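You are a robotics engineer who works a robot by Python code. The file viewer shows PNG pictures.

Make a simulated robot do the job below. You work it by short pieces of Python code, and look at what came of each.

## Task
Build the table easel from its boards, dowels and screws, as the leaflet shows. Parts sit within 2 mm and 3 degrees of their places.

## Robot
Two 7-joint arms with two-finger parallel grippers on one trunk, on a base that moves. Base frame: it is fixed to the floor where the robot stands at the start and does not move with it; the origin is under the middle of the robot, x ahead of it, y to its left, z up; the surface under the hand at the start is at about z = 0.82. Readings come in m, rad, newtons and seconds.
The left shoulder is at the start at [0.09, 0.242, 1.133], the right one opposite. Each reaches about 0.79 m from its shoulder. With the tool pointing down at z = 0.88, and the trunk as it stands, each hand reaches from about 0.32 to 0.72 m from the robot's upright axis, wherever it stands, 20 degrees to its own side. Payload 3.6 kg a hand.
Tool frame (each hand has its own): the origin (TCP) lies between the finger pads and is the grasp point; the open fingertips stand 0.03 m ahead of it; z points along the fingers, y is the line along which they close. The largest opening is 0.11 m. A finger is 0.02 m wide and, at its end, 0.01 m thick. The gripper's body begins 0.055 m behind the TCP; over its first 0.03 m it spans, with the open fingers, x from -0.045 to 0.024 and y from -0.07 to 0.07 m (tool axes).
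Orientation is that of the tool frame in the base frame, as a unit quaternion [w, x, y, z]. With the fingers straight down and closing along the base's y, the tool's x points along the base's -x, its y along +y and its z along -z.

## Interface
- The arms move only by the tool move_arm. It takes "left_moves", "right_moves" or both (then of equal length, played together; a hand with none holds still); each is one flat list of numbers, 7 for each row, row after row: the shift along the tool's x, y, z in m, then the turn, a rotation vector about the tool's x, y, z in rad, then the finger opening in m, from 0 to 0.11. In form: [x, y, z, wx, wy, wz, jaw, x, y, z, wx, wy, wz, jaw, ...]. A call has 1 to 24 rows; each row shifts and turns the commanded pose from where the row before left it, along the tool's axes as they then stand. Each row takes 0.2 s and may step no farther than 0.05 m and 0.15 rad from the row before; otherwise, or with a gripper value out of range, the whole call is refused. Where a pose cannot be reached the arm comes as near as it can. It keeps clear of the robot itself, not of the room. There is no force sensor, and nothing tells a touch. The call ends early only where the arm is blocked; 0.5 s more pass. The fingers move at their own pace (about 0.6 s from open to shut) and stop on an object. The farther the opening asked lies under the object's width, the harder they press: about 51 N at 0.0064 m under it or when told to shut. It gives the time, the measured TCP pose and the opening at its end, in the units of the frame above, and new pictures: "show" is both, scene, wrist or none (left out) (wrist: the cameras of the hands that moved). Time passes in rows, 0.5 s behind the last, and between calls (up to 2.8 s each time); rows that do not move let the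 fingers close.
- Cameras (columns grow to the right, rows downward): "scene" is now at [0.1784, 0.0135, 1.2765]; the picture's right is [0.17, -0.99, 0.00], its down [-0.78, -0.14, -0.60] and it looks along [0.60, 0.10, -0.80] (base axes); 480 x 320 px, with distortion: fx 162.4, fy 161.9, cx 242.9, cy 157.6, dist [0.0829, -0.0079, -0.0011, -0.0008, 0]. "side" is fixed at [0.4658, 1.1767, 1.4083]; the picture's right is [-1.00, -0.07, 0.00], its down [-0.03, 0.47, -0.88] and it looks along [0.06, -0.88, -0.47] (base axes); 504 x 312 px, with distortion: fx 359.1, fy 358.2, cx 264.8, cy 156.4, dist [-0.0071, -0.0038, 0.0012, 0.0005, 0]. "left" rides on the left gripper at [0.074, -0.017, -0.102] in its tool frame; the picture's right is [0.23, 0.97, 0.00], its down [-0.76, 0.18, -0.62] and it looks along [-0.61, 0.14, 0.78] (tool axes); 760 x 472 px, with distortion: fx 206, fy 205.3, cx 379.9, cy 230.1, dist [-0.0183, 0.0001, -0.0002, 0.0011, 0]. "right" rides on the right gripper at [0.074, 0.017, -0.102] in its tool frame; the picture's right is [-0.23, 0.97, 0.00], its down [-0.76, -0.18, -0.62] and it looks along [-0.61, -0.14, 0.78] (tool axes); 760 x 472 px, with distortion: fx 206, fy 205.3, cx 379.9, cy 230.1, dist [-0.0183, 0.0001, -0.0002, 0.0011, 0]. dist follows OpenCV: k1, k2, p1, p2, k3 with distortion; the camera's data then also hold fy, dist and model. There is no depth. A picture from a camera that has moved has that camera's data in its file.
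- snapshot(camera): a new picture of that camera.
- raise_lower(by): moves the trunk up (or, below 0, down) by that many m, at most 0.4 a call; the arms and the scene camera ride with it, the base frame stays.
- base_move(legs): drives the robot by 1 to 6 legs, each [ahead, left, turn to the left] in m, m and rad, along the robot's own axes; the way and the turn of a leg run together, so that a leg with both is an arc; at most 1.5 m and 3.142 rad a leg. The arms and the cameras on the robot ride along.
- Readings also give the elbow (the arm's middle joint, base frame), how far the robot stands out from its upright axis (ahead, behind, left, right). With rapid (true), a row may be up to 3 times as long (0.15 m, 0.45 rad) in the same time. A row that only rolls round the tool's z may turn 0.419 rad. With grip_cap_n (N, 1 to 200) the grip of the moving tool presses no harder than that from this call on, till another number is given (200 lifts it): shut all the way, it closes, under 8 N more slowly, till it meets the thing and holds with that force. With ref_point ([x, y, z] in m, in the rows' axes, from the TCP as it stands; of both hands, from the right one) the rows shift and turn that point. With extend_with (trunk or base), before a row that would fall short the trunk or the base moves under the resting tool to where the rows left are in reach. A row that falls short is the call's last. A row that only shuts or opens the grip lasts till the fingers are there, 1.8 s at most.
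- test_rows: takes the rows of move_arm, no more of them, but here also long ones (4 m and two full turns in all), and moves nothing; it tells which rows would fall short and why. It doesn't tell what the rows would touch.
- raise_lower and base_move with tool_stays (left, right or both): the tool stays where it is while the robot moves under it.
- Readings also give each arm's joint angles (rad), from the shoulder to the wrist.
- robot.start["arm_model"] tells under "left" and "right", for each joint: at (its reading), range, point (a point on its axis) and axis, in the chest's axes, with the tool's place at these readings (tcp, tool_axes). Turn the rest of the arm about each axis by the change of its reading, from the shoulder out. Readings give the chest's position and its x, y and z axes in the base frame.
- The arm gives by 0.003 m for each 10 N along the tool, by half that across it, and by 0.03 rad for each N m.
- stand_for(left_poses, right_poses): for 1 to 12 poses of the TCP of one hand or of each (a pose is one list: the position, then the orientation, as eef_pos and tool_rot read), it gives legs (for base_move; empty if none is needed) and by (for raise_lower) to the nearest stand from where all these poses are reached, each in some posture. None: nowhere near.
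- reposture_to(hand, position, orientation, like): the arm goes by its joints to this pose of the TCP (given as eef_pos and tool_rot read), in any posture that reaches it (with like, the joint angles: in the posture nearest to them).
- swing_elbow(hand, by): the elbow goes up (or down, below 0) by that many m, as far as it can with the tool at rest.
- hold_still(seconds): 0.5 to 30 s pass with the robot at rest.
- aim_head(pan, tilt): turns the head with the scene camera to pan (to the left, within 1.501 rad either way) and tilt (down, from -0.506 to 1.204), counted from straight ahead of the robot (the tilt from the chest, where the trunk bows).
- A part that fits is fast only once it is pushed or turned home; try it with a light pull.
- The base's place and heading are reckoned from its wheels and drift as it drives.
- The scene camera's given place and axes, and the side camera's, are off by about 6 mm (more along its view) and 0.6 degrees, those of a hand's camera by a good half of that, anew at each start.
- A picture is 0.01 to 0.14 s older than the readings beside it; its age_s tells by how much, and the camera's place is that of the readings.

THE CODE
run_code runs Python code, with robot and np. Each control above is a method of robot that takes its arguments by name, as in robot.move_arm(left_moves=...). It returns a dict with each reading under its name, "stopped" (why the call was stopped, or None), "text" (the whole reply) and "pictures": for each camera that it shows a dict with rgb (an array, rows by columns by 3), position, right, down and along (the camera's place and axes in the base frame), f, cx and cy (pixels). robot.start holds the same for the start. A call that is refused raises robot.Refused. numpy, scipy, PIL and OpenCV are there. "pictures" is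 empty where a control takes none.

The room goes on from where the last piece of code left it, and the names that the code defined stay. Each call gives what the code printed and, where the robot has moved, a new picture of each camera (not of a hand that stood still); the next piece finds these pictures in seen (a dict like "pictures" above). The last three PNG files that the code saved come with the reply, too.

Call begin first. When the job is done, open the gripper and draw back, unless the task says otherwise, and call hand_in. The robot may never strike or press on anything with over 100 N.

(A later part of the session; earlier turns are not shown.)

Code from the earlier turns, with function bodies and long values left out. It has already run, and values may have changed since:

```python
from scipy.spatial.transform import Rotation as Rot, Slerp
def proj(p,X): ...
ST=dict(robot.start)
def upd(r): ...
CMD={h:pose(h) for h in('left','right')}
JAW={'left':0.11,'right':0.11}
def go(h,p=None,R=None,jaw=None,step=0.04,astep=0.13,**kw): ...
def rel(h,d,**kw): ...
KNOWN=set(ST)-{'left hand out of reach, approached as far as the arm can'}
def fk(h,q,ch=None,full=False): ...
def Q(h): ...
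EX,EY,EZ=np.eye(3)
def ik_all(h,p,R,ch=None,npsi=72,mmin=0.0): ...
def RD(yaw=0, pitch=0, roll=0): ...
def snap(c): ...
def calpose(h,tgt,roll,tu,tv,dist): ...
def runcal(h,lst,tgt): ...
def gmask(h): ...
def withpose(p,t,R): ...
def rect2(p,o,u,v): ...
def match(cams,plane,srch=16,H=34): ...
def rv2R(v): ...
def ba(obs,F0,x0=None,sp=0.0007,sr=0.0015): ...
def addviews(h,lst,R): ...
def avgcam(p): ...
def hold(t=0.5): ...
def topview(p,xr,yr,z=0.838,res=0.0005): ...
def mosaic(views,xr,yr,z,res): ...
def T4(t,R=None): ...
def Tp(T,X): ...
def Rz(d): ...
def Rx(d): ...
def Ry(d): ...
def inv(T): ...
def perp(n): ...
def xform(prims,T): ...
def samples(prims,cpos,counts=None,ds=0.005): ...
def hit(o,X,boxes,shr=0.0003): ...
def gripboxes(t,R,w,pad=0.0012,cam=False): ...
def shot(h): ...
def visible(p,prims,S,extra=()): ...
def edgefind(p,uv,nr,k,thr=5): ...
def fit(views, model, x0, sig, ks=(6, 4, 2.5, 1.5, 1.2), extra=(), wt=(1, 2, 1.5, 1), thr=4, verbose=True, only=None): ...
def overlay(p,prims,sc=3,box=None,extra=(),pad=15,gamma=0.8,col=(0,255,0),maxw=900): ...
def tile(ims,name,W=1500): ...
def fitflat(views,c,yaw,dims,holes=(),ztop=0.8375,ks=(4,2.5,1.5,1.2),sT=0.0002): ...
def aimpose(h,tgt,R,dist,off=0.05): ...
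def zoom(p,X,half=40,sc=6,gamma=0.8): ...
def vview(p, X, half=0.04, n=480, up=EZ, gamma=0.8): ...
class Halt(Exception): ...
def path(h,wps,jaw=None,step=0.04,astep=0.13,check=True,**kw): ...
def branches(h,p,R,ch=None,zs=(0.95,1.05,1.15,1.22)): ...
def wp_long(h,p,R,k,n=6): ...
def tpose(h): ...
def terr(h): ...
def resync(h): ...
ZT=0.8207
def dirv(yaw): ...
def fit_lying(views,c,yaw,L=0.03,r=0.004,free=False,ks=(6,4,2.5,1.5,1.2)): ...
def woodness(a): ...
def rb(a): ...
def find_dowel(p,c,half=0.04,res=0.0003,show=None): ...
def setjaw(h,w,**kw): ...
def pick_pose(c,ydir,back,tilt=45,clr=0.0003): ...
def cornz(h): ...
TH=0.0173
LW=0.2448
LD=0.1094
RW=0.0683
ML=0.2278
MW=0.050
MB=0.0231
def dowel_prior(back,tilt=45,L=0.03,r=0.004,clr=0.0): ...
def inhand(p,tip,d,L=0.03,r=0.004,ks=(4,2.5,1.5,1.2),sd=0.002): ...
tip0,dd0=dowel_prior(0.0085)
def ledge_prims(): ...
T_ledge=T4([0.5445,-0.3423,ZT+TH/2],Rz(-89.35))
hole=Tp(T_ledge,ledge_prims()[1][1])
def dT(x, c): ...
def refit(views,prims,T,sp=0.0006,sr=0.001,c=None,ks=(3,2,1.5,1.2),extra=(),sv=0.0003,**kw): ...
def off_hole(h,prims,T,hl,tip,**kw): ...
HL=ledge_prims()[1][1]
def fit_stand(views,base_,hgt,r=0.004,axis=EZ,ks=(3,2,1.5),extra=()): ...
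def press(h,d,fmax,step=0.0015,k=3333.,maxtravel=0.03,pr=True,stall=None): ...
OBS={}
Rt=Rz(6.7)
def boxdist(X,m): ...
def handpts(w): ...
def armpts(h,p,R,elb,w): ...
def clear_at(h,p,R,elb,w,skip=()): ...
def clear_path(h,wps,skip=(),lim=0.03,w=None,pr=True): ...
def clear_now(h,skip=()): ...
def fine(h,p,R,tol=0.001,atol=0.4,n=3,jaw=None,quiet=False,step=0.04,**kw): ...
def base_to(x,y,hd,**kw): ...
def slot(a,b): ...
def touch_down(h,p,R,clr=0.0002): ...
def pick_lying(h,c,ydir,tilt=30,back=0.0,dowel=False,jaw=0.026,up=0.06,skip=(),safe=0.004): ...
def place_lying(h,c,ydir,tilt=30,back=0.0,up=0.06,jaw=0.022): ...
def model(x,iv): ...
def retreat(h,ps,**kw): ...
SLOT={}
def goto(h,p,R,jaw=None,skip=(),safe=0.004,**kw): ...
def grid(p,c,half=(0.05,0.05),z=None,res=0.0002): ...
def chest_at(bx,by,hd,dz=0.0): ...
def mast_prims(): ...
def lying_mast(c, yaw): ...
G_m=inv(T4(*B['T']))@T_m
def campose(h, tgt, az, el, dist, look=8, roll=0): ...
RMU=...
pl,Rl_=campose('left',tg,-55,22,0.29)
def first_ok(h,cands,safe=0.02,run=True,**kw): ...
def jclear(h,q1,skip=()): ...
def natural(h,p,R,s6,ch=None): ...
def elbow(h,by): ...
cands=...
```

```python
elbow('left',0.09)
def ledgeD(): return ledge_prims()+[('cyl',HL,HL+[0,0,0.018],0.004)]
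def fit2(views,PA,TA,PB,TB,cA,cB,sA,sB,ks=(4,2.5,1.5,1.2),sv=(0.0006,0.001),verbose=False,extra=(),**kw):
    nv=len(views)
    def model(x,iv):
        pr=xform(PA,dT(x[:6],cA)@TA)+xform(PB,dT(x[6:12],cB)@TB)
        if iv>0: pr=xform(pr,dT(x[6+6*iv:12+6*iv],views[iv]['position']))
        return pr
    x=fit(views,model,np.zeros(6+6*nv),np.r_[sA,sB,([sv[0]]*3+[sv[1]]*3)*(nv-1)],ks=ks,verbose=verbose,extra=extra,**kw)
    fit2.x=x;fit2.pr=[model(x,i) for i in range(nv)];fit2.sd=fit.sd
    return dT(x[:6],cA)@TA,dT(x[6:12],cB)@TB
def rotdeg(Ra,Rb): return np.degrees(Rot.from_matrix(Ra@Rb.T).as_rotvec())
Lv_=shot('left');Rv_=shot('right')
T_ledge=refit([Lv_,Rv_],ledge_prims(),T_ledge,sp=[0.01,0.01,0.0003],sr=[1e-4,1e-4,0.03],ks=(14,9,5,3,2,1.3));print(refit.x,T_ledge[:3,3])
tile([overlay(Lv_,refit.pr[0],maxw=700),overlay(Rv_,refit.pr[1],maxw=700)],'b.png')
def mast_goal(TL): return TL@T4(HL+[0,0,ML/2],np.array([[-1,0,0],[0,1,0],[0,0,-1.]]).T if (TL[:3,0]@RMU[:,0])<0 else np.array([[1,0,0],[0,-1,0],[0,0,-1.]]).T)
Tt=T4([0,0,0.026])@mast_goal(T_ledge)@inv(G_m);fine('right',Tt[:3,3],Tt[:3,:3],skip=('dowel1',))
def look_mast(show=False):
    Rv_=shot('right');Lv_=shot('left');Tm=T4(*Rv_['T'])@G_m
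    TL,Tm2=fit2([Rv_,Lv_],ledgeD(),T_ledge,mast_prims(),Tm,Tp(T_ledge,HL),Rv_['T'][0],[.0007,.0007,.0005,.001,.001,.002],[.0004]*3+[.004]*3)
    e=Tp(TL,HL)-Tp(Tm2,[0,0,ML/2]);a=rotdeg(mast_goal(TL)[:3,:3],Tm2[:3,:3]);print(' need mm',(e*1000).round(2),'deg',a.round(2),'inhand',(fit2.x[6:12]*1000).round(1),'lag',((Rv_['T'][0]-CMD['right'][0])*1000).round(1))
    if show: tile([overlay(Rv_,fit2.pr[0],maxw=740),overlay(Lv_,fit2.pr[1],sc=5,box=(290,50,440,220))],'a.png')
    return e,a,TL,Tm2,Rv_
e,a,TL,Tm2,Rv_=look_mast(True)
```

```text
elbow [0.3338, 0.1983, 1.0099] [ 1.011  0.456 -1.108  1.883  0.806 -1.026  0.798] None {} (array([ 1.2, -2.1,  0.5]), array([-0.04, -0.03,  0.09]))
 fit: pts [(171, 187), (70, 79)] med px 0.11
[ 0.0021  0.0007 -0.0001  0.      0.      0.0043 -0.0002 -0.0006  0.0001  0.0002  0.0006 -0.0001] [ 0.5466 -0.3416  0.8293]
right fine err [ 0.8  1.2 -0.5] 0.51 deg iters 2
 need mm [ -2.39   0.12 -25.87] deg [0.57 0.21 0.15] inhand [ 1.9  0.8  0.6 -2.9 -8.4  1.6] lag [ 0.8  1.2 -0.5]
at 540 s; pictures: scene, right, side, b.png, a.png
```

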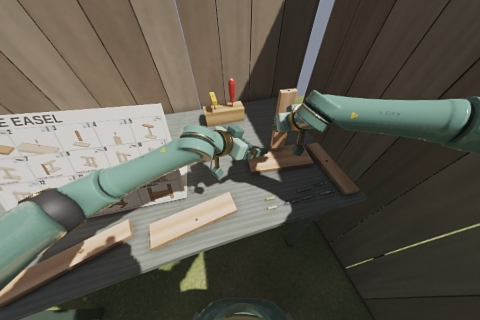

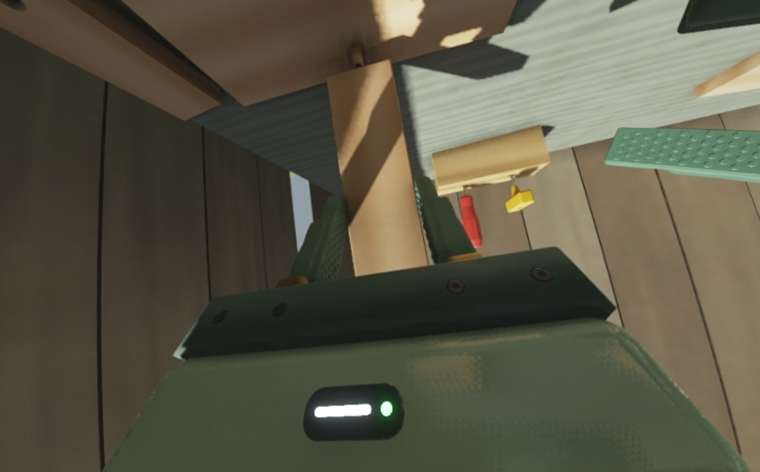

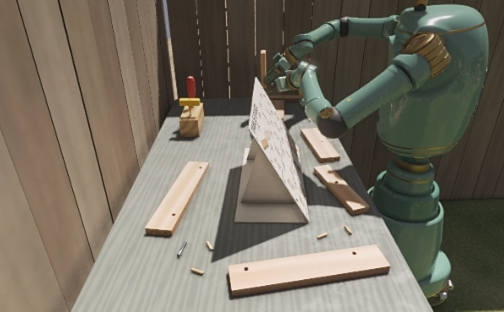

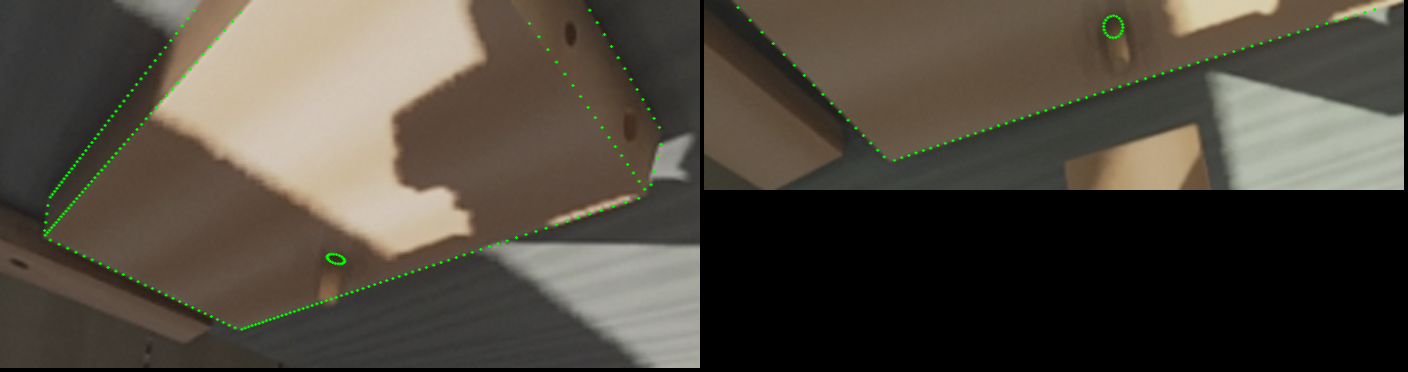

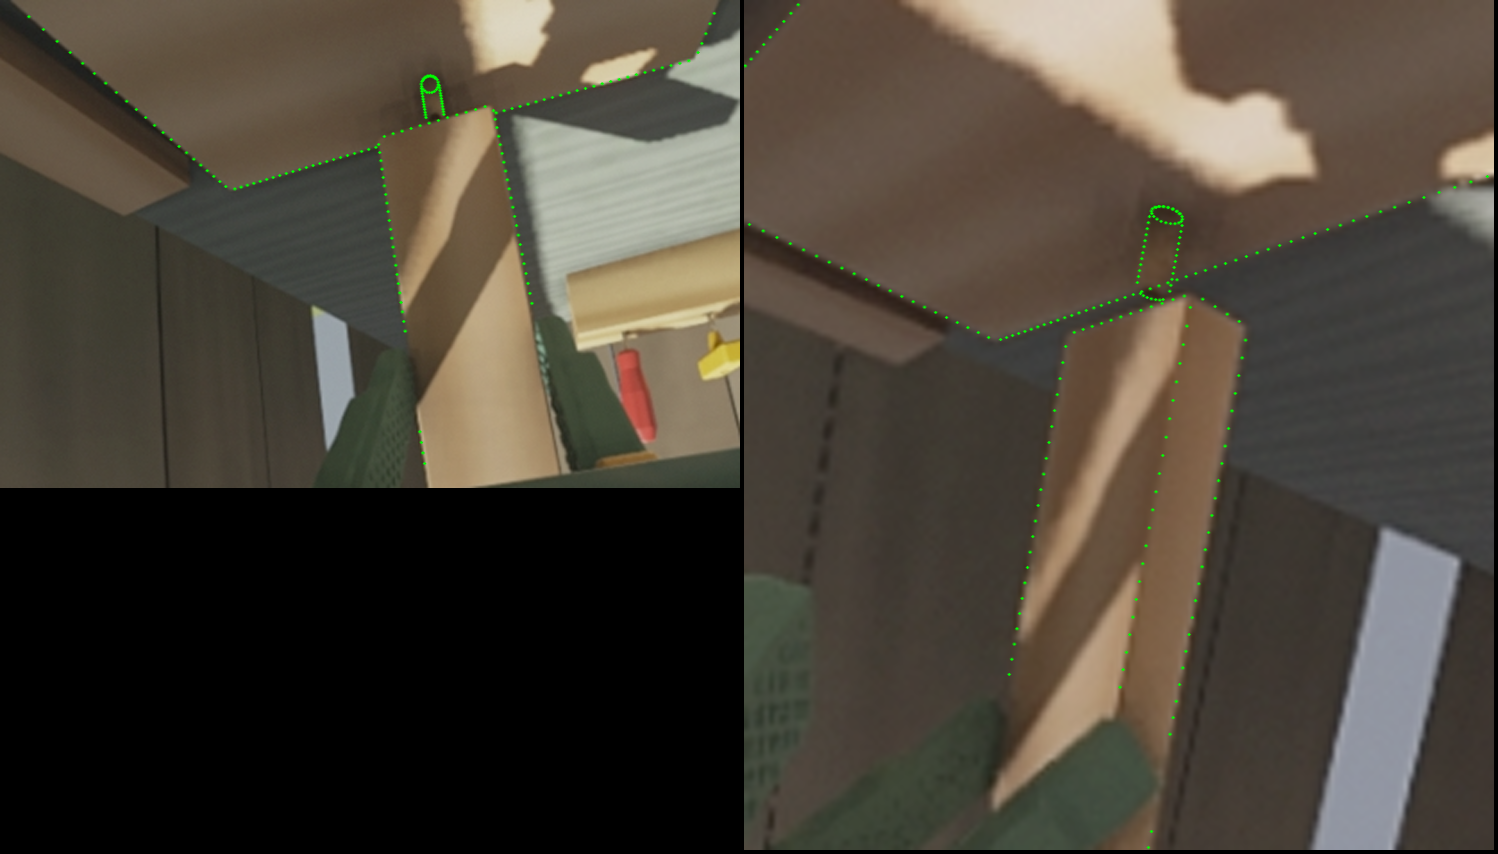

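```python
def correct(h,c,e,a,gain=1.0,step=0.004):
    # move the point c by e and turn by a (deg, world axes) about it
    D=dT(np.r_[np.array(e)*gain,np.radians(a)*gain],np.array(c));Tn=D@T4(*CMD[h]);return go(h,Tn[:3,3],Tn[:3,:3],quiet=True,check=False,step=step)
G_m=inv(T4(*Rv_['T']))@Tm2
for i in range(4):
    correct('right',Tp(TL,HL),[e[0],e[1],(e[2]+0.0205)*(0.7 if i==0 else 1)],a if np.linalg.norm(a)>0.25 else a*0)
    e,a,TL,Tm2,Rv_=look_mast(True)
    if i>0 and np.linalg.norm(e[:2])<0.0004:break
Lv_=shot('left');tile([vview(Lv_,Tp(TL,HL)+[0,0,0.02],0.035,700,gamma=0.6),vview(Rv_,Tp(TL,HL)+[0,0,0.02],0.035,700,gamma=0.6)],'b.png')
```

```text
need mm [ -0.67   0.94 -22.81] deg [0.13 0.02 0.18] inhand [ 0.7  0.  -0.  -1.7  3.6  0.4] lag [-0.3 -0.3  0.7]
 need mm [  0.48   1.08 -20.31] deg [0.18 0.01 0.18] inhand [ 0.7  0.1  0.1 -1.9  3.9  0.5] lag [-0.6 -1.3 -0.3]
 need mm [ -0.12   0.34 -20.13] deg [-0.4  -0.05 -0.39] inhand [ 0.7  0.1  0.  -2.1  4.1  0.6] lag [-0.  -1.5 -0.1]
at 542 s; pictures: scene, right, side, a.png, b.png
```

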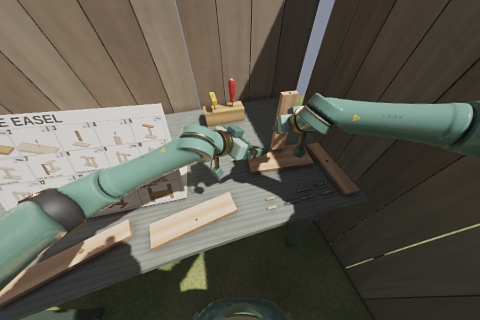

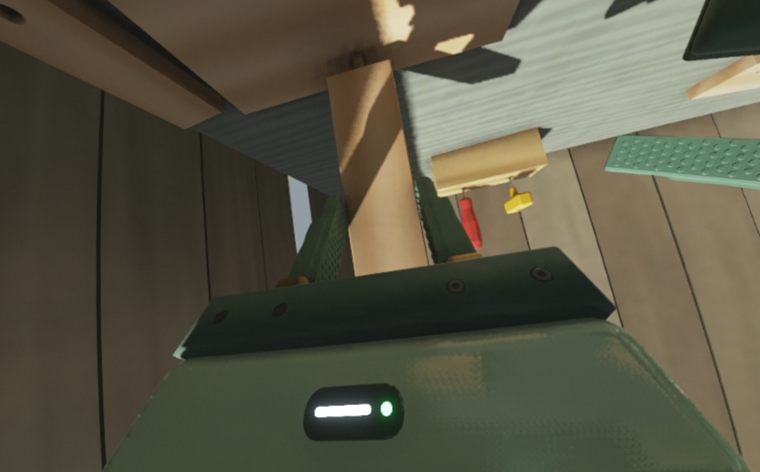

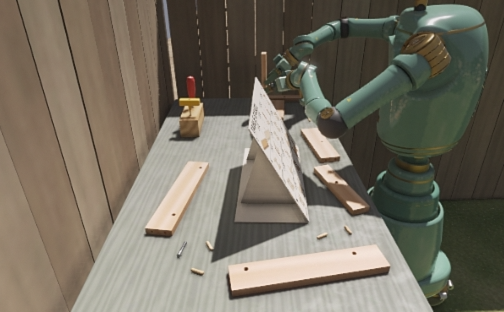

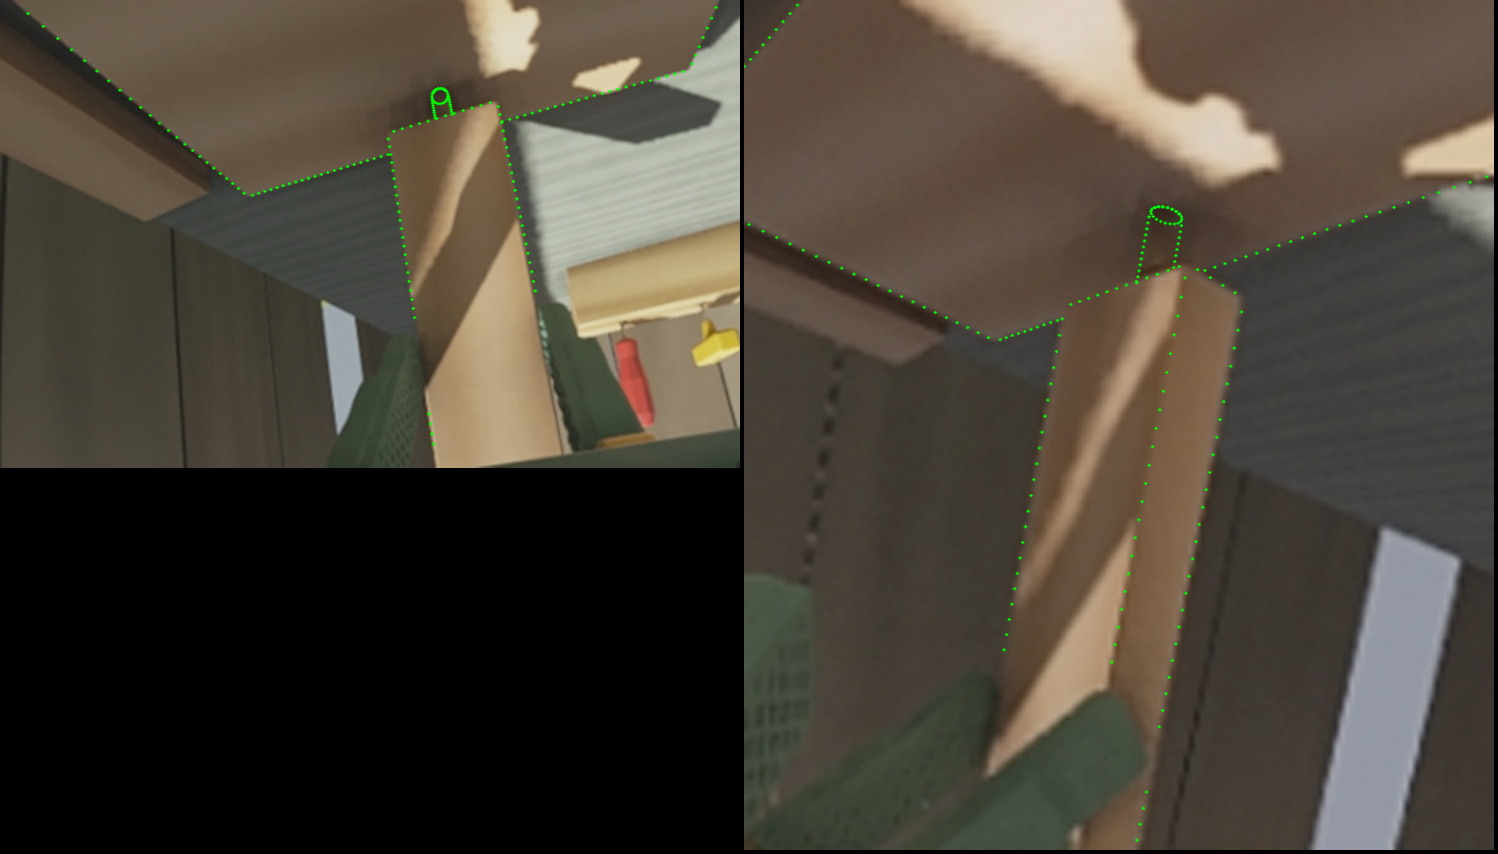

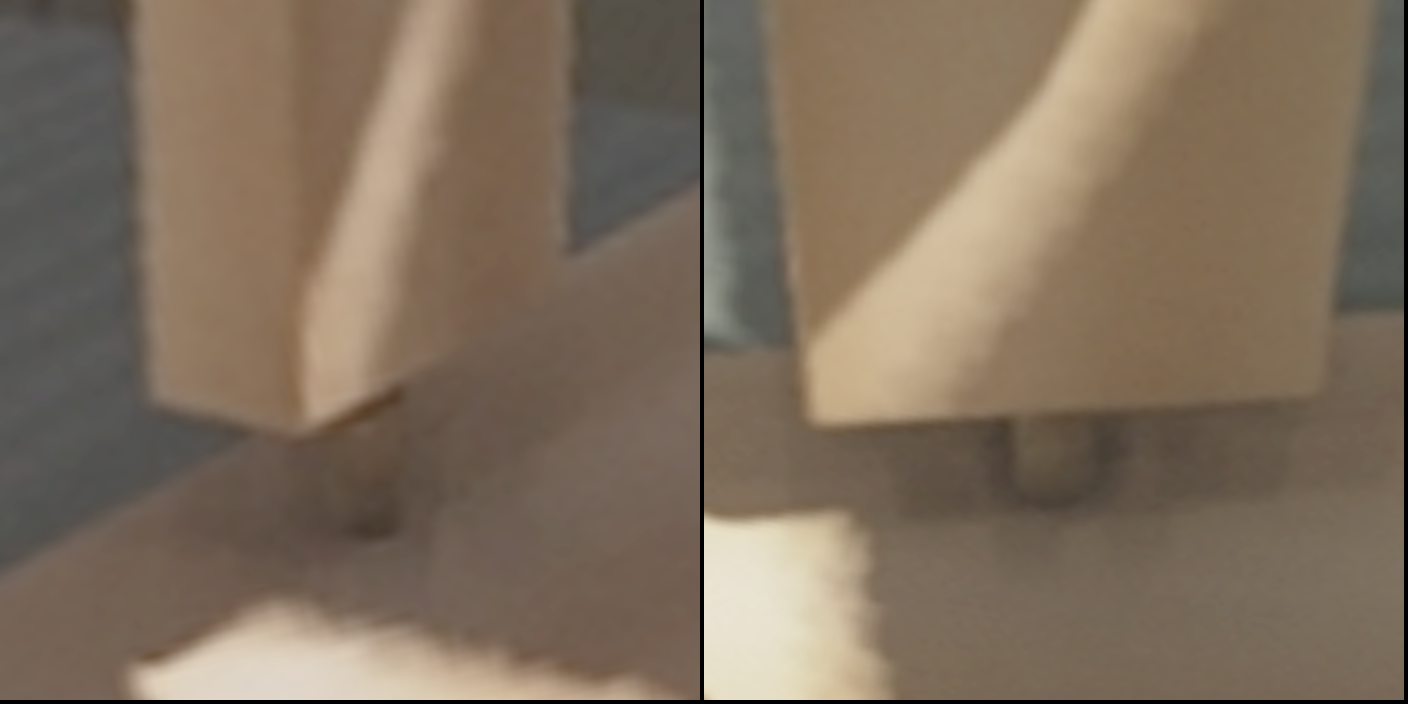

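```python
G_m=inv(T4(*Rv_['T']))@Tm2
for i in range(22):
    rel('right',[0,0,-0.0015],quiet=True,check=False)
    e,a,TL,Tm2,Rv_=look_mast();G_m=inv(T4(*Rv_['T']))@Tm2
    lag=Rv_['T'][0][2]-CMD['right'][0][2]
    if (lag>0.003 and e[2]<-0.016) or lag>0.009 or e[2]>-0.0005 or np.linalg.norm(a)>2:break
look_mast(True);
```

```text
need mm [  0.32   0.32 -19.11] deg [-0.28 -0.27 -0.39] inhand [ 0.4  0.   0.1 -0.9  4.2  1.1] lag [-0.7 -1.5 -0.2]
 need mm [  0.79  -0.53 -17.59] deg [-0.3  -0.46 -0.52] inhand [ 0.2 -0.1  0.2  1.   2.3  1.8] lag [-0.8 -0.9 -0.6]
 need mm [  0.49  -0.15 -16.08] deg [-0.11 -0.33 -0.58] inhand [ 0.3 -0.   0.  -0.   2.2  1.7] lag [-1.  -0.5 -0.5]
 need mm [  0.66  -0.3  -15.7 ] deg [-0.23 -0.27 -0.68] inhand [ 0.1 -0.1  0.1  0.8  1.6  1.3] lag [-0.7  0.1  0.8]
 need mm [  0.69  -0.37 -15.27] deg [-0.32 -0.42 -0.81] inhand [ 0.1 -0.1  0.   1.3  0.9  1.4] lag [-0.6  0.   1.9]
 need mm [  0.64  -0.31 -14.25] deg [-0.35 -0.32 -0.79] inhand [ 0.2 -0.1  0.   1.   1.   1.2] lag [-1.4 -0.8  2.2]
 need mm [  0.5   -0.17 -13.58] deg [-0.34 -0.24 -0.89] inhand [ 0.2 -0.1  0.   0.7  1.5  0. ] lag [-1.6 -1.7  2.9]
 need mm [  0.56  -0.21 -13.04] deg [-0.37 -0.24 -0.88] inhand [ 0.2 -0.1  0.   0.8  1.4  0.5] lag [-1.7 -1.5  4. ]
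 need mm [  0.97  -0.7  -12.8 ] deg [-0.29 -0.14 -0.99] inhand [ 0.1 -0.1 -0.   0.9  0.5  1.1] lag [-2.9  0.5  5.3]
 need mm [  0.52  -0.24 -11.49] deg [-0.26 -0.2  -0.97] inhand [ 0.1 -0.   0.1  0.4  1.6 -0.2] lag [-2.3 -1.1  5.2]
 need mm [  0.64  -0.39 -10.91] deg [-0.28 -0.18 -0.96] inhand [ 0.2 -0.   0.   0.8  0.8 -0.3] lag [-2.7 -0.2  6.5]
 need mm [  0.57  -0.31 -10.79] deg [-0.34 -0.07 -1.  ] inhand [-0.1 -0.1  0.1  0.4  0.5  1. ] lag [-2.6  0.1  6.6]
 need mm [  0.79  -0.54 -10.01] deg [-0.24 -0.08 -1.03] inhand [-0.1 -0.   0.   0.6 -0.6  0.9] lag [-2.6 -0.3  7.9]
 need mm [ 0.74 -0.45 -9.28] deg [-0.31  0.11 -1.08] inhand [ 0.1 -0.  -0.1 -0.2  0.2  0.9] lag [-2.9 -0.4  9. ]
 need mm [ 0.7  -0.39 -8.37] deg [-0.28  0.16 -1.12] inhand [ 0.   0.   0.  -0.2  0.6  0.3] lag [-3.  -0.3  8.9]
 need mm [ 0.68 -0.33 -8.09] deg [-0.28  0.15 -1.14] inhand [ 0.1 -0.   0.  -0.1  1.1  0. ] lag [-3.1 -0.3 10.1]
 need mm [ 0.66 -0.32 -8.06] deg [-0.31  0.11 -1.16] inhand [ 0.1 -0.   0.   0.3  0.6  0.2] lag [-3.1 -0.3 10.1]
at 549 s; pictures: scene, right, side, a.png
```

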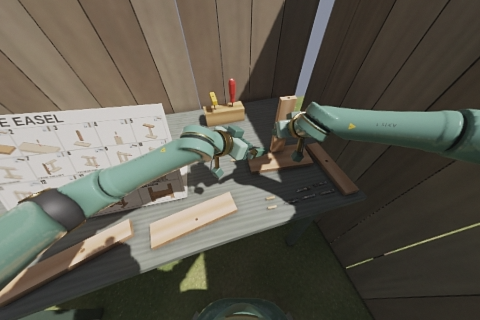

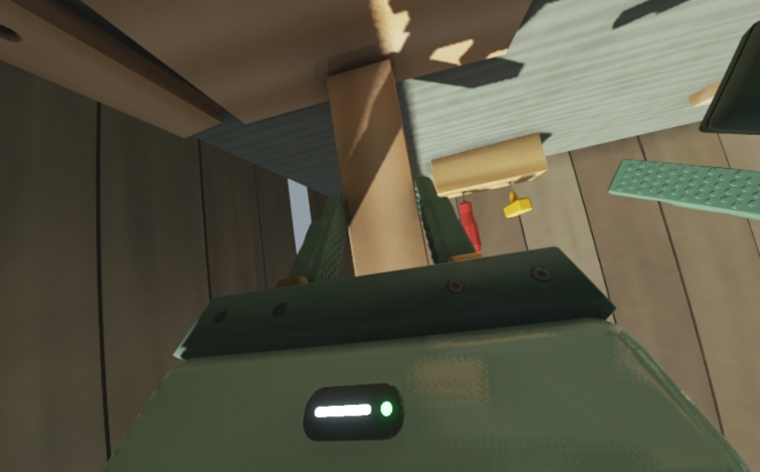

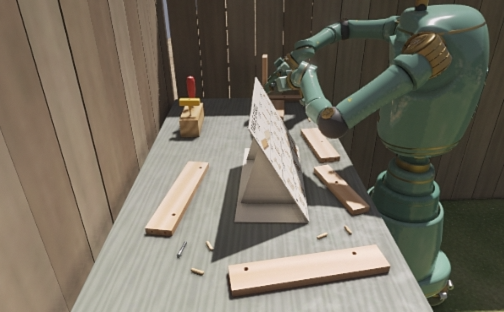

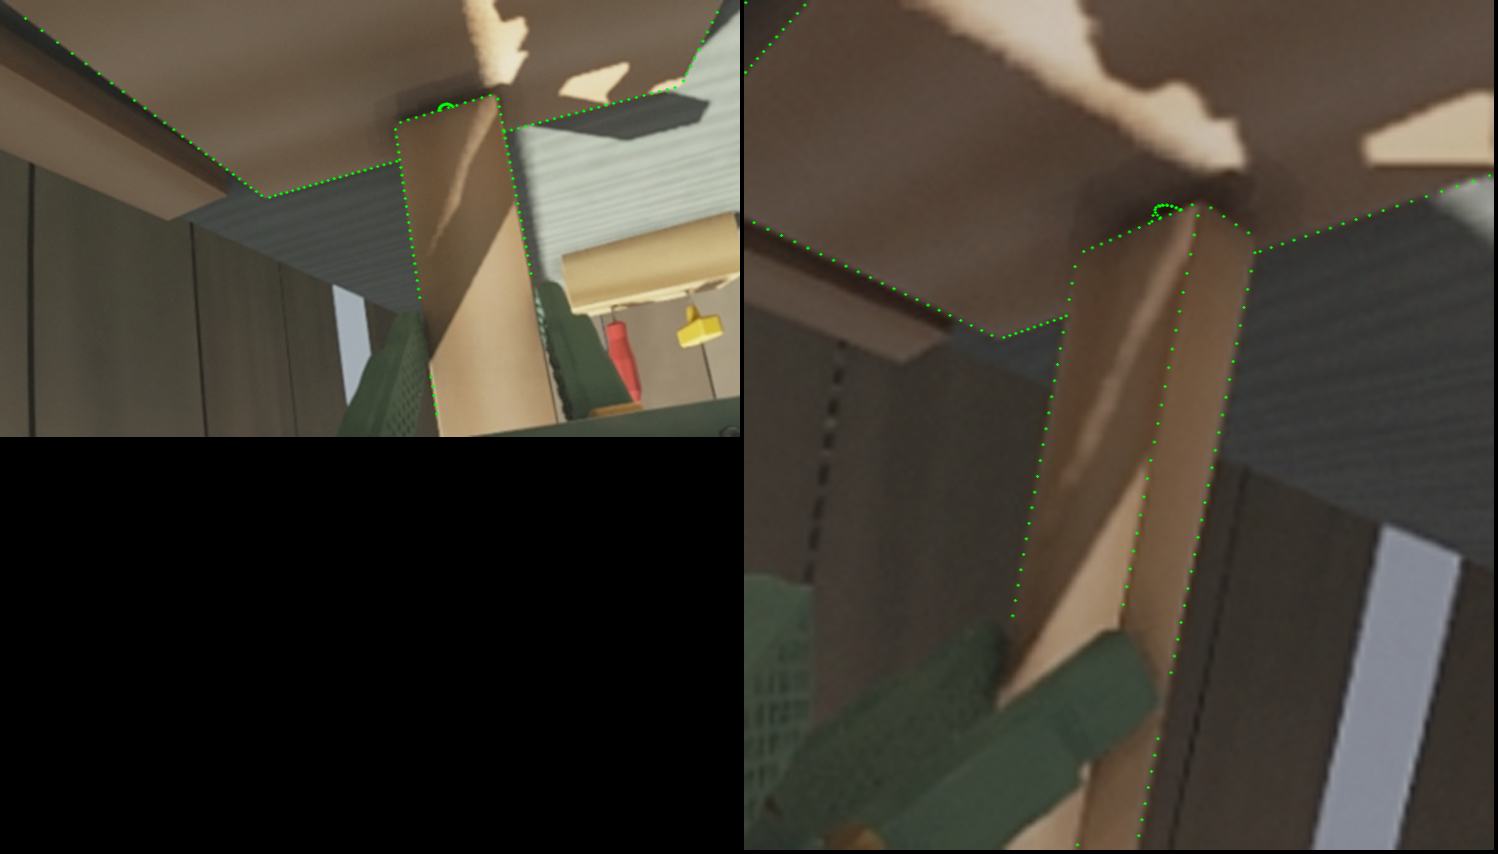

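```python
t,R=tpose('right');print('pad axis vs ledge deg',np.degrees(np.arcsin(R[:,1]@TL[:3,1])), 'ledge moved',(TL[:3,3]-T_ledge[:3,3])*1000,rotdeg(TL[:3,:3],T_ledge[:3,:3]))
go('right',t+[0,0,-0.0005],step=0.004,quiet=True,check=False);t,R=tpose('right');print(terr('right'),'pad axis vs ledge deg',np.degrees(np.arcsin(R[:,1]@TL[:3,1])))
setjaw('right',0.07);T_ledge=TL
go('right',CMD['right'][0]-CMD['right'][1][:,2]*0.05,quiet=True,check=False)
A=shot('right');B=shot('left')
TL,T_mast=fit2([A,B],ledge_prims(),T_ledge,mast_prims(),T4([0,0,0.008])@mast_goal(T_ledge),Tp(T_ledge,HL),Tp(T_ledge,HL),[.0007,.0007,.0005,.001,.001,.002],[.001,.001,.002,.02,.02,.02],verbose=True)
print((Tp(T_mast,[0,0,ML/2])-Tp(TL,HL))*1000,rotdeg(T_mast[:3,:3],mast_goal(TL)[:3,:3]),np.degrees(fit2.sd[9:12]))
```

```text
pad axis vs ledge deg -0.6533012070725382 ledge moved [ 0.4872  0.419  -0.422 ] [-0.0065  0.0139  0.0569]
(array([-0.5, -0.6,  0.8]), array([-0.55, -0.92,  0.07])) pad axis vs ledge deg -0.715560478564832
 fit: pts [(159, 166), (261, 275)] med px 0.11
[-0.7892  0.4531  8.0282] [0.2534 0.0878 1.3742] [0.0976 0.1292 0.2342]
at 551 s; pictures: scene, right, side
```

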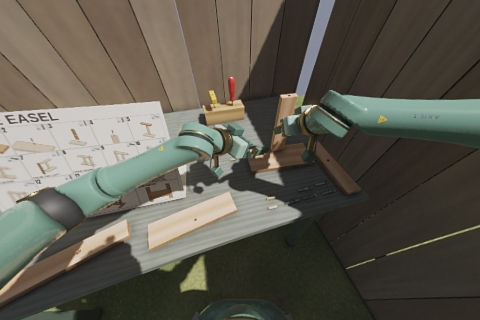

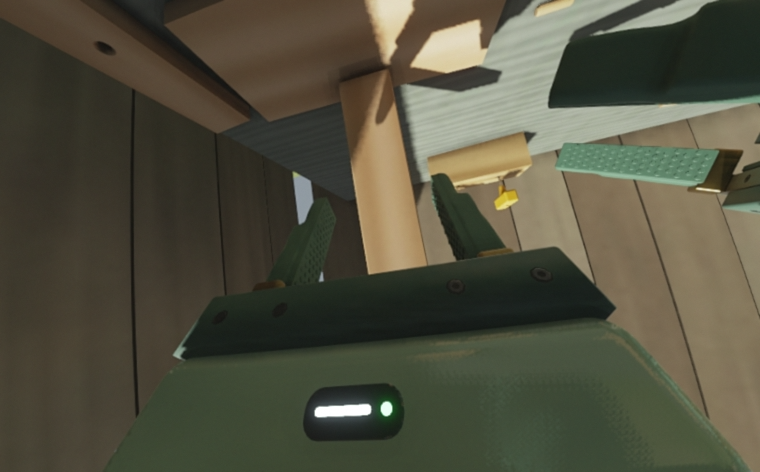

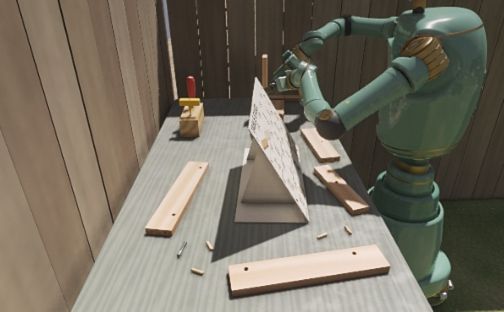

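```python
OBS.pop('dowel1',None)
OBS['asm']=[m for m in xform(ledge_prims(),T_ledge)+xform(mast_prims(),T_mast) if m[0]=='box']
top=Tp(T_mast,[0,0,-ML/2]);print(top)
goto('right',[0.48,-0.36,1.06],RD(-10,30),quiet=True)
goto('right',[0.49,-0.36,1.16],RD(-45,5),jaw=0.0,quiet=True)
goto('right',top+[0,0,0.065],RD(-89,0),quiet=True);A=shot('right')
T_mast=refit([A,shot('left')],mast_prims(),T_mast,sp=0.001,sr=0.005,c=top);top=Tp(T_mast,[0,0,-ML/2]);print(top,refit.x)
fine('right',top+[0,0,0.034],RD(-89,0),safe=-0.01);print(Q('right'),ST['right_elbow'])
t,F,off=press('right',-EZ,70,step=0.002,maxtravel=0.016);print('mast top above ledge',t[2]-0.03-hole[2],'mast length',ML)
B=shot('left');tile([vview(B,Tp(T_ledge,HL)+[0,0,0.01],0.035,600,gamma=0.6)],'a.png')
```

```text
[ 0.579  -0.3404  1.0732]
 fit: pts [(121, 125), (120, 123)] med px 0.18
[ 0.5779 -0.3404  1.0734] [-0.0012  0.      0.0001 -0.0056 -0.0023 -0.0044  0.0007  0.0005 -0.0001 -0.0008 -0.0005  0.0001]
  near {'asm': (0.004, 'hand', [0.58, -0.34, 1.11])}
right fine err [ 0.   0.3 -1. ] 0.48 deg iters 2
[ 2.079  0.202 -1.663  0.808 -2.098  2.192 -1.913] [0.3088, -0.4388, 1.2343]
  press (mm,N) [(2.3, -1), (4.3, -1), (3.3, 9), (4.3, 12), (4.3, 19), (4.0, 27), (4.6, 31), (5.8, 34), (6.0, 40), (6.5, 45), (8.3, 46), (8.1, 53), (9.1, 56), (9.2, 63), (11.2, 63), (11.6, 68), (11.5, 75)] end [ 0.5746 -0.3407  1.095 ]
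mast top above ledge 0.226954866554667 mast length 0.2278
at 566 s; pictures: scene, right, side, a.png
```

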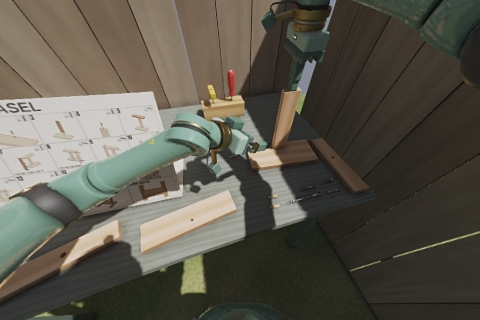

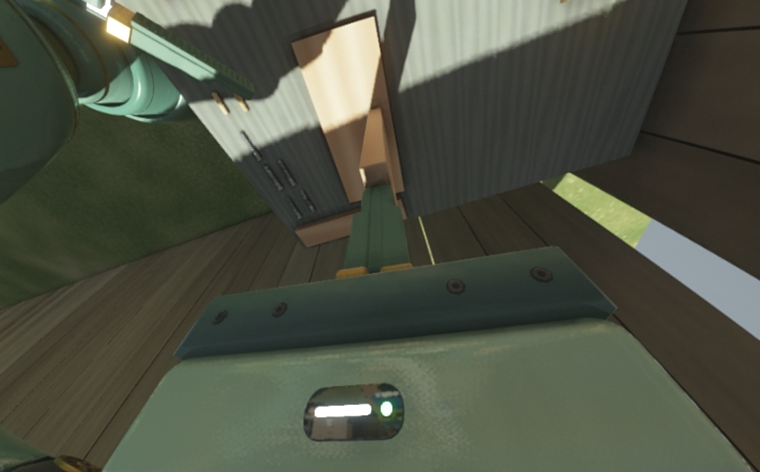

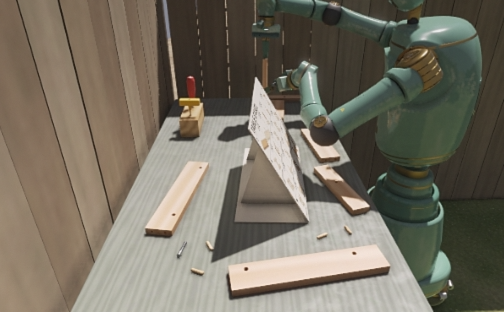

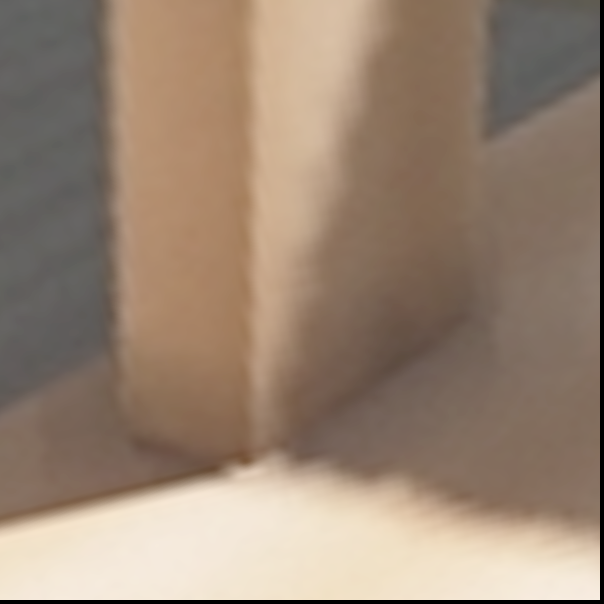

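```python
rel('right',[0,0,0.024],step=0.008,quiet=True,check=False);rel('right',[0,0,0.03],quiet=True,check=False);setjaw('right',0.06)
print(ST['chest position'],ST['chest axes'][0],terr('right'),terr('left'))
A=shot('right');B=shot('left')
TL,T_mast=fit2([A,B],ledge_prims()[:1],T_ledge,mast_prims(),mast_goal(T_ledge),Tp(T_ledge,HL),Tp(T_ledge,HL),[.002,.002,.0005,.001,.001,.01],[.002,.002,.002,.02,.02,.02],verbose=True,ks=(6,4,2.5,1.5))
print((Tp(T_mast,[0,0,ML/2])-Tp(TL,HL))*1000,rotdeg(T_mast[:3,:3],mast_goal(TL)[:3,:3]),np.degrees(fit2.sd[9:12]),TL[:3,3],Tp(T_mast,[0,0,-ML/2]))
tile([overlay(A,fit2.pr[0],sc=4,maxw=740),overlay(B,fit2.pr[1],maxw=740)],'a.png');T_ledge=TL
```

```text
[0.0469, -0.1118, 1.1368] [0.967, -0.162, -0.1967] (array([ 0.4, -1.6, -2. ]), array([ 0.13, -0.3 , -0.43])) (array([ 1.9, -1.4, -0.6]), array([ 0.06,  0.04, -0.02]))
 fit: pts [(264, 265), (256, 265)] med px 0.13
[ 0.0199 -0.756  -0.1121] [-0.1235 -0.047   0.8084] [0.0948 0.0485 0.1741] [ 0.5469 -0.3417  0.829 ] [ 0.5786 -0.3413  1.0653]
at 569 s; pictures: scene, right, side, a.png
```

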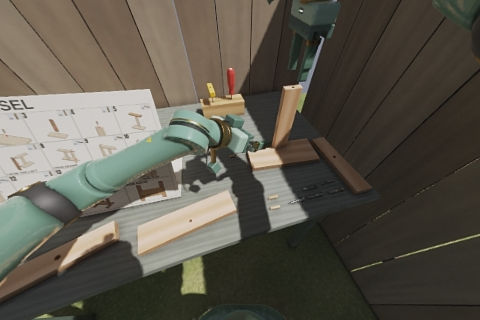

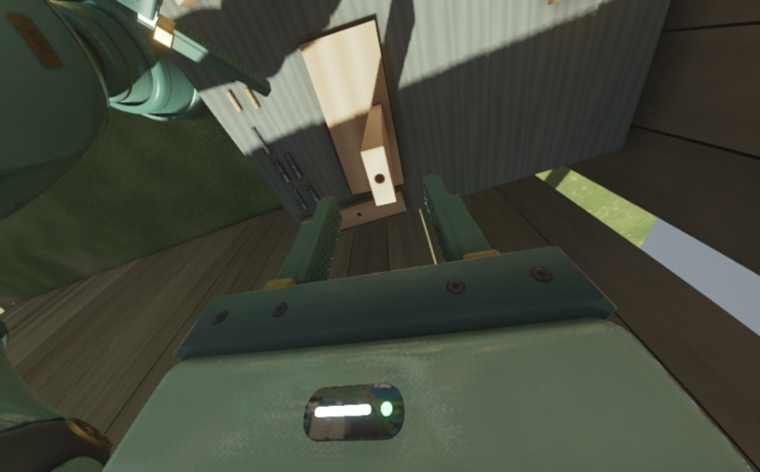

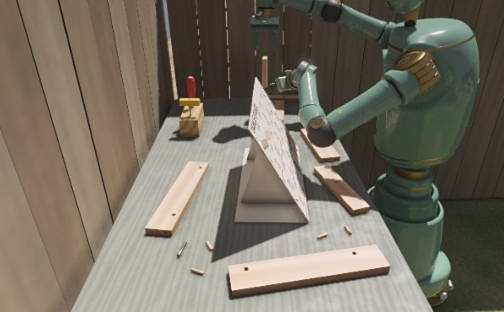

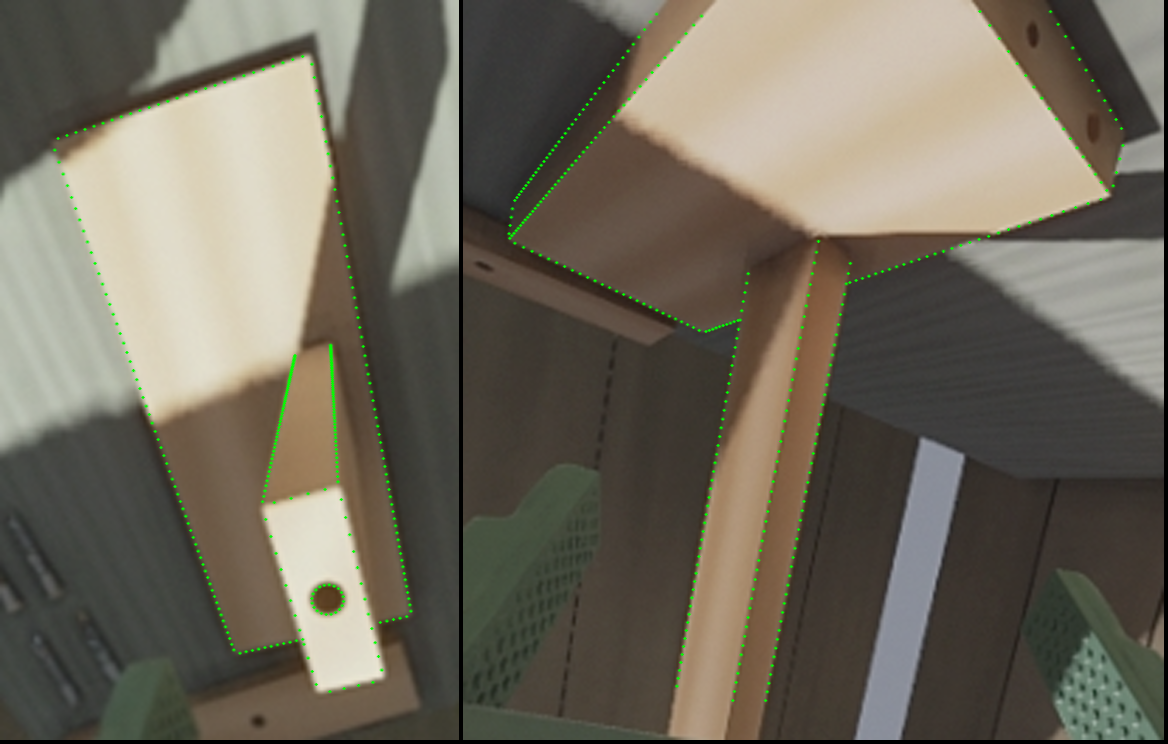

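```python
ML=0.2275;YB=LD/2;YC=YB-RW/2;ZR=TH+ML;UL=0.3425;UB=0.0615;XU=LW/2+TH/2
def hl_(c,n,r=0.0038): return ('hole',np.array(c,float),np.array(n,float),r)
PART={'ledge':[('box',np.eye(4),(LW,LD,TH))],
      'mast':[('box',T4([0,YB-MB,TH/2+ML/2],Rz(0.8)),(MW,TH,ML))]}
HOLES={'masttop':hl_([0,YB-MB,TH/2+ML],EZ)}
PINS={}
def asm(holes=()): return [m for v in PART.values() for m in v]+[HOLES[k] for k in holes]+list(PINS.values())
TA=T_ledge.copy()
def set_obs(): OBS['asm']=[m for m in xform(asm(),TA) if m[0]=='box']
set_obs()
def look_pin(h,hk,pin,helper,show=None,sA=(.0008,.0008,.0005,.001,.001,.003),holes=None):
    tip,d,L,r=pin;views=[shot(h)]+([shot(helper)] if helper else []);t,R=views[0]['T'];Tt=T4(t,R)
    views[0]['occ']=gripboxes(t,R,max(views[0]['w'],2*r),0.0003)+views[0]['occ'][5:]
    if helper: views[1]['occ']=views[1]['occ'][:5]+gripboxes(t,R,max(views[0]['w'],2*r),0.0006,True)
    hw=Tp(TA,HOLES[hk][1])
    TA2,Tt2=fit2(views,asm(holes or [hk]),TA,[('cyl',tip-d*L,tip,r)],Tt,hw,Tp(Tt,tip),sA,[.0003]*3+[.002]*3,ks=(3,2,1.3),wt=(1,2,1,0.5))
    e=Tp(TA2,HOLES[hk][1])-Tp(Tt2,tip);lag=t-CMD[h][0]
    if show: tile([overlay(p,pr,sc=6,box=tuple(int(v) for v in np.r_[np.clip(proj(p,hw)-55,0,None),proj(p,hw)+55]),gamma=0.65) for p,pr in zip(views,fit2.pr)],show)
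    return e,lag,TA2,views
def pinR(d,yaw,axis=EZ):
    pit=90-np.degrees(np.arctan2(d[2],d[0]));R=RD(yaw,pit);v=R@d;ax=np.cross(v,-axis)
    return rv2R(ax)@R
def align_pin(h,hk,pin,yaw,helper=None,hgt=0.002,tol=0.00045,skip=()):
    global TA
    tip,d,L,r=pin;n=TA[:3,:3]@HOLES[hk][2];R=pinR(d,yaw,n);hw=Tp(TA,HOLES[hk][1])
    goto(h,hw+n*0.035-R@tip,R,quiet=True,skip=skip);fine(h,hw+n*0.008-R@tip,R,tol=0.002,n=2,quiet=True,skip=('asm',),step=0.01)
    for i in range(7):
        e,lag,TA2,v=look_pin(h,hk,pin,helper,show='a.png');print('  need',(e*1000).round(2),'asm',(fit2.x[:3]*1000).round(1),'pin',(fit2.x[6:9]*1000).round(1))
        if i==0: TA=dT(fit2.x[:6]*0.6,hw)@TA
        lat=e-n*(e@n)
        if i>0 and np.linalg.norm(lat)<tol and -e@n<hgt+0.001:break
        rel(h,lat*(1 if i<2 else 0.7)+n*min(0,e@n+hgt)*(0.7 if i==0 else 1),quiet=True,check=False)
    return e
def push_pin(h,hk,pin,helper=None,depth=0.0075,maxlag=0.008,step=0.001):
    n=TA[:3,:3]@HOLES[hk][2];e,lag0,_,v=look_pin(h,hk,pin,helper);d0=e@n;log=[];c0=CMD[h][0]@n
    for i in range(40):
        rel(h,-n*step,quiet=True,check=False);e,lag,_,v=look_pin(h,hk,pin,helper,show='b.png');dep=e@n;lg=(c0-CMD[h][0]@n)-(dep-d0);log.append((round(dep*1000,1),round(lg*1000,1)))
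        if dep>depth or lg>maxlag or (lg>0.0028 and dep<0.0012):break
    print('  push (depth,lag)',[(float(a),float(b)) for a,b in log],'lat',((e-n*dep)*1000).round(1));return dep,lg
pl2,Rl2_=campose('left',Tp(TA,HOLES['masttop'][1])+[0,0,0.005],-50,15,0.29);print(pl2)
goto('right',[0.46,-0.40,1.15],RD(-85,-20),jaw=0.026,quiet=True)
goto('right',[0.39,-0.33,0.97],RD(-83,-45),quiet=True)
goto('left',pl2,Rl2_,quiet=True);print(Q('left'),ST['left_elbow'])
ims=pick_lying('right',SLOT['d1'],96.7,tilt=45,back=0.0085,dowel=True)
(tipT,dT_),i1=inhand(pick_lying.shot,tip0,dd0);tile(ims+[i1],'a.png')
```

```text
[ 0.4889 -0.2028  1.1712]
[ 1.534  0.363 -0.904  2.068  1.272 -1.627  1.234] [0.4162, 0.1616, 1.0799]
  dowel (array([ 0.3815, -0.2623]), np.float64(94.50043777787441), 31.5, 233)
  picked, width 0.0061 0.006
 fit: pts [(13, 16)] med px 0.71
  inhand [-0.6017 -0.3018  0.8095] [0.2185 0.1885 9.8154]
at 579 s; pictures: scene, right, left, side, a.png
```

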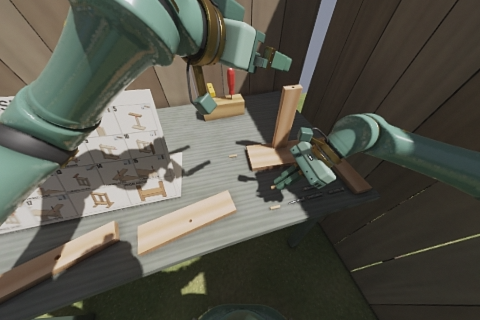

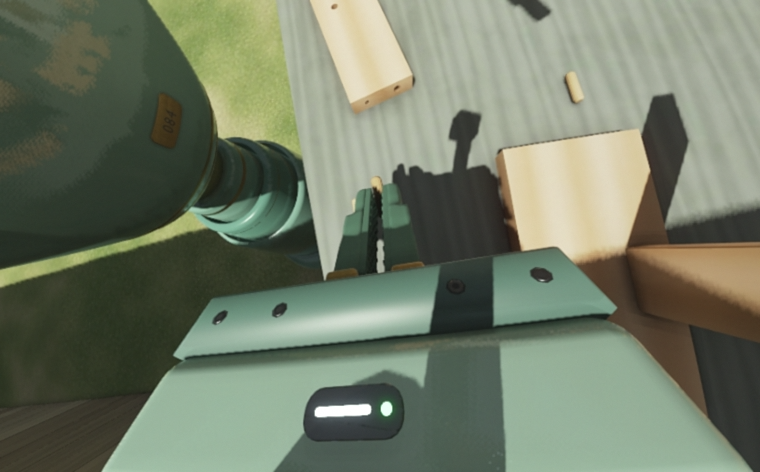

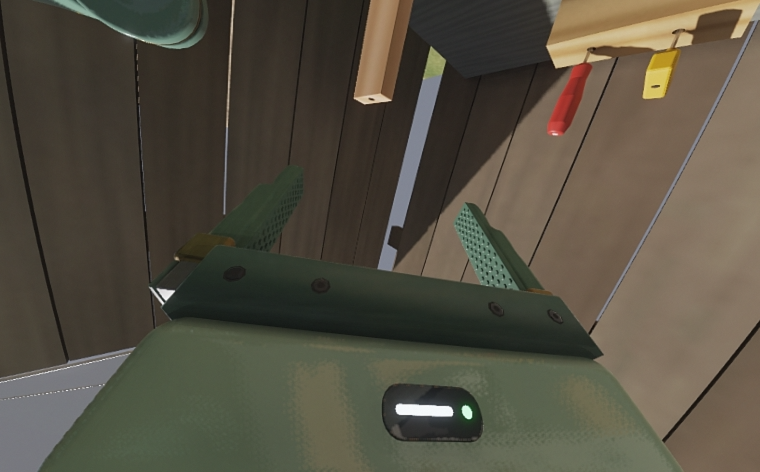

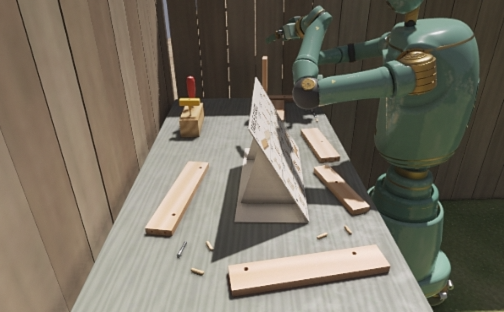

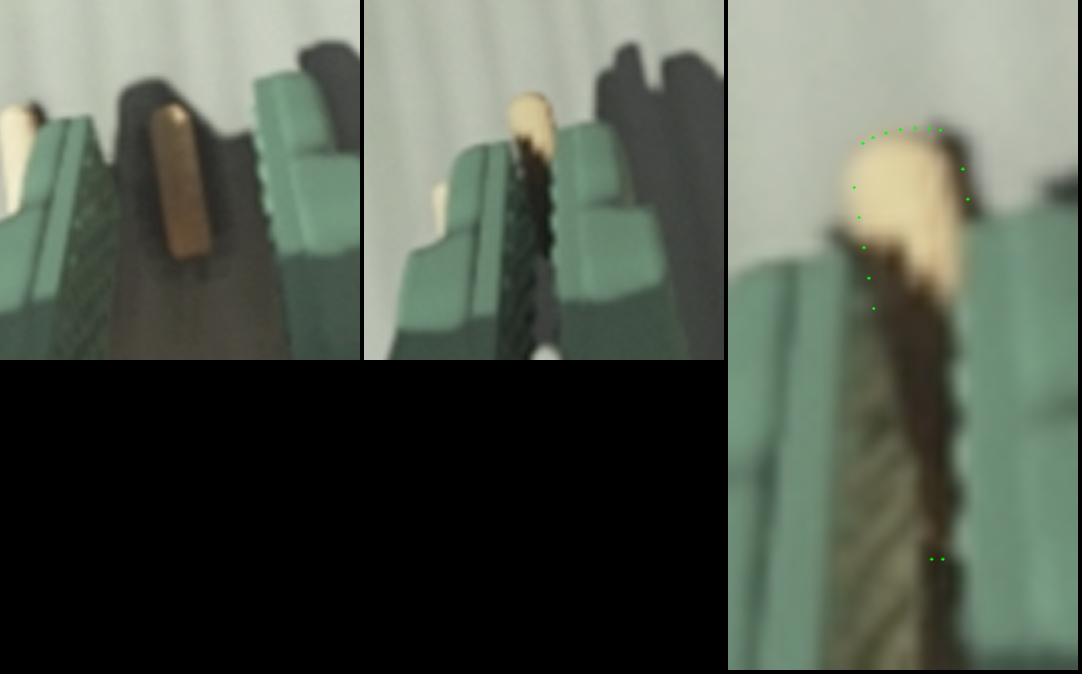

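```python
PIN=(tip0+dd0*(-0.0003)+EY*0.0003,dd0,0.03,0.004)
goto('right',[0.42,-0.42,1.1],RD(-83,-45),quiet=True)
goto('right',[0.48,-0.42,1.15],RD(65,45),quiet=True);print(Q('right'),ST['right_elbow'])
e=align_pin('right','masttop',PIN,65,'left')
```

```text
[ 1.651  0.92  -0.89   1.581 -1.758  1.817  2.018] [0.1923, -0.62, 1.1283]
  need [-0.66 -0.03 -8.64] asm [-0.4  0.4  0.3] pin [ 0.4  0.4 -0. ]
  need [ 0.66 -0.22 -3.42] asm [-0.9  0.1 -0.2] pin [ 0.2  0.3 -0.4]
  need [-0.09 -0.09 -2.  ] asm [-0.1  0.4  0.1] pin [ 0.3  0.3 -0.2]
at 593 s; pictures: scene, right, side, a.png
```

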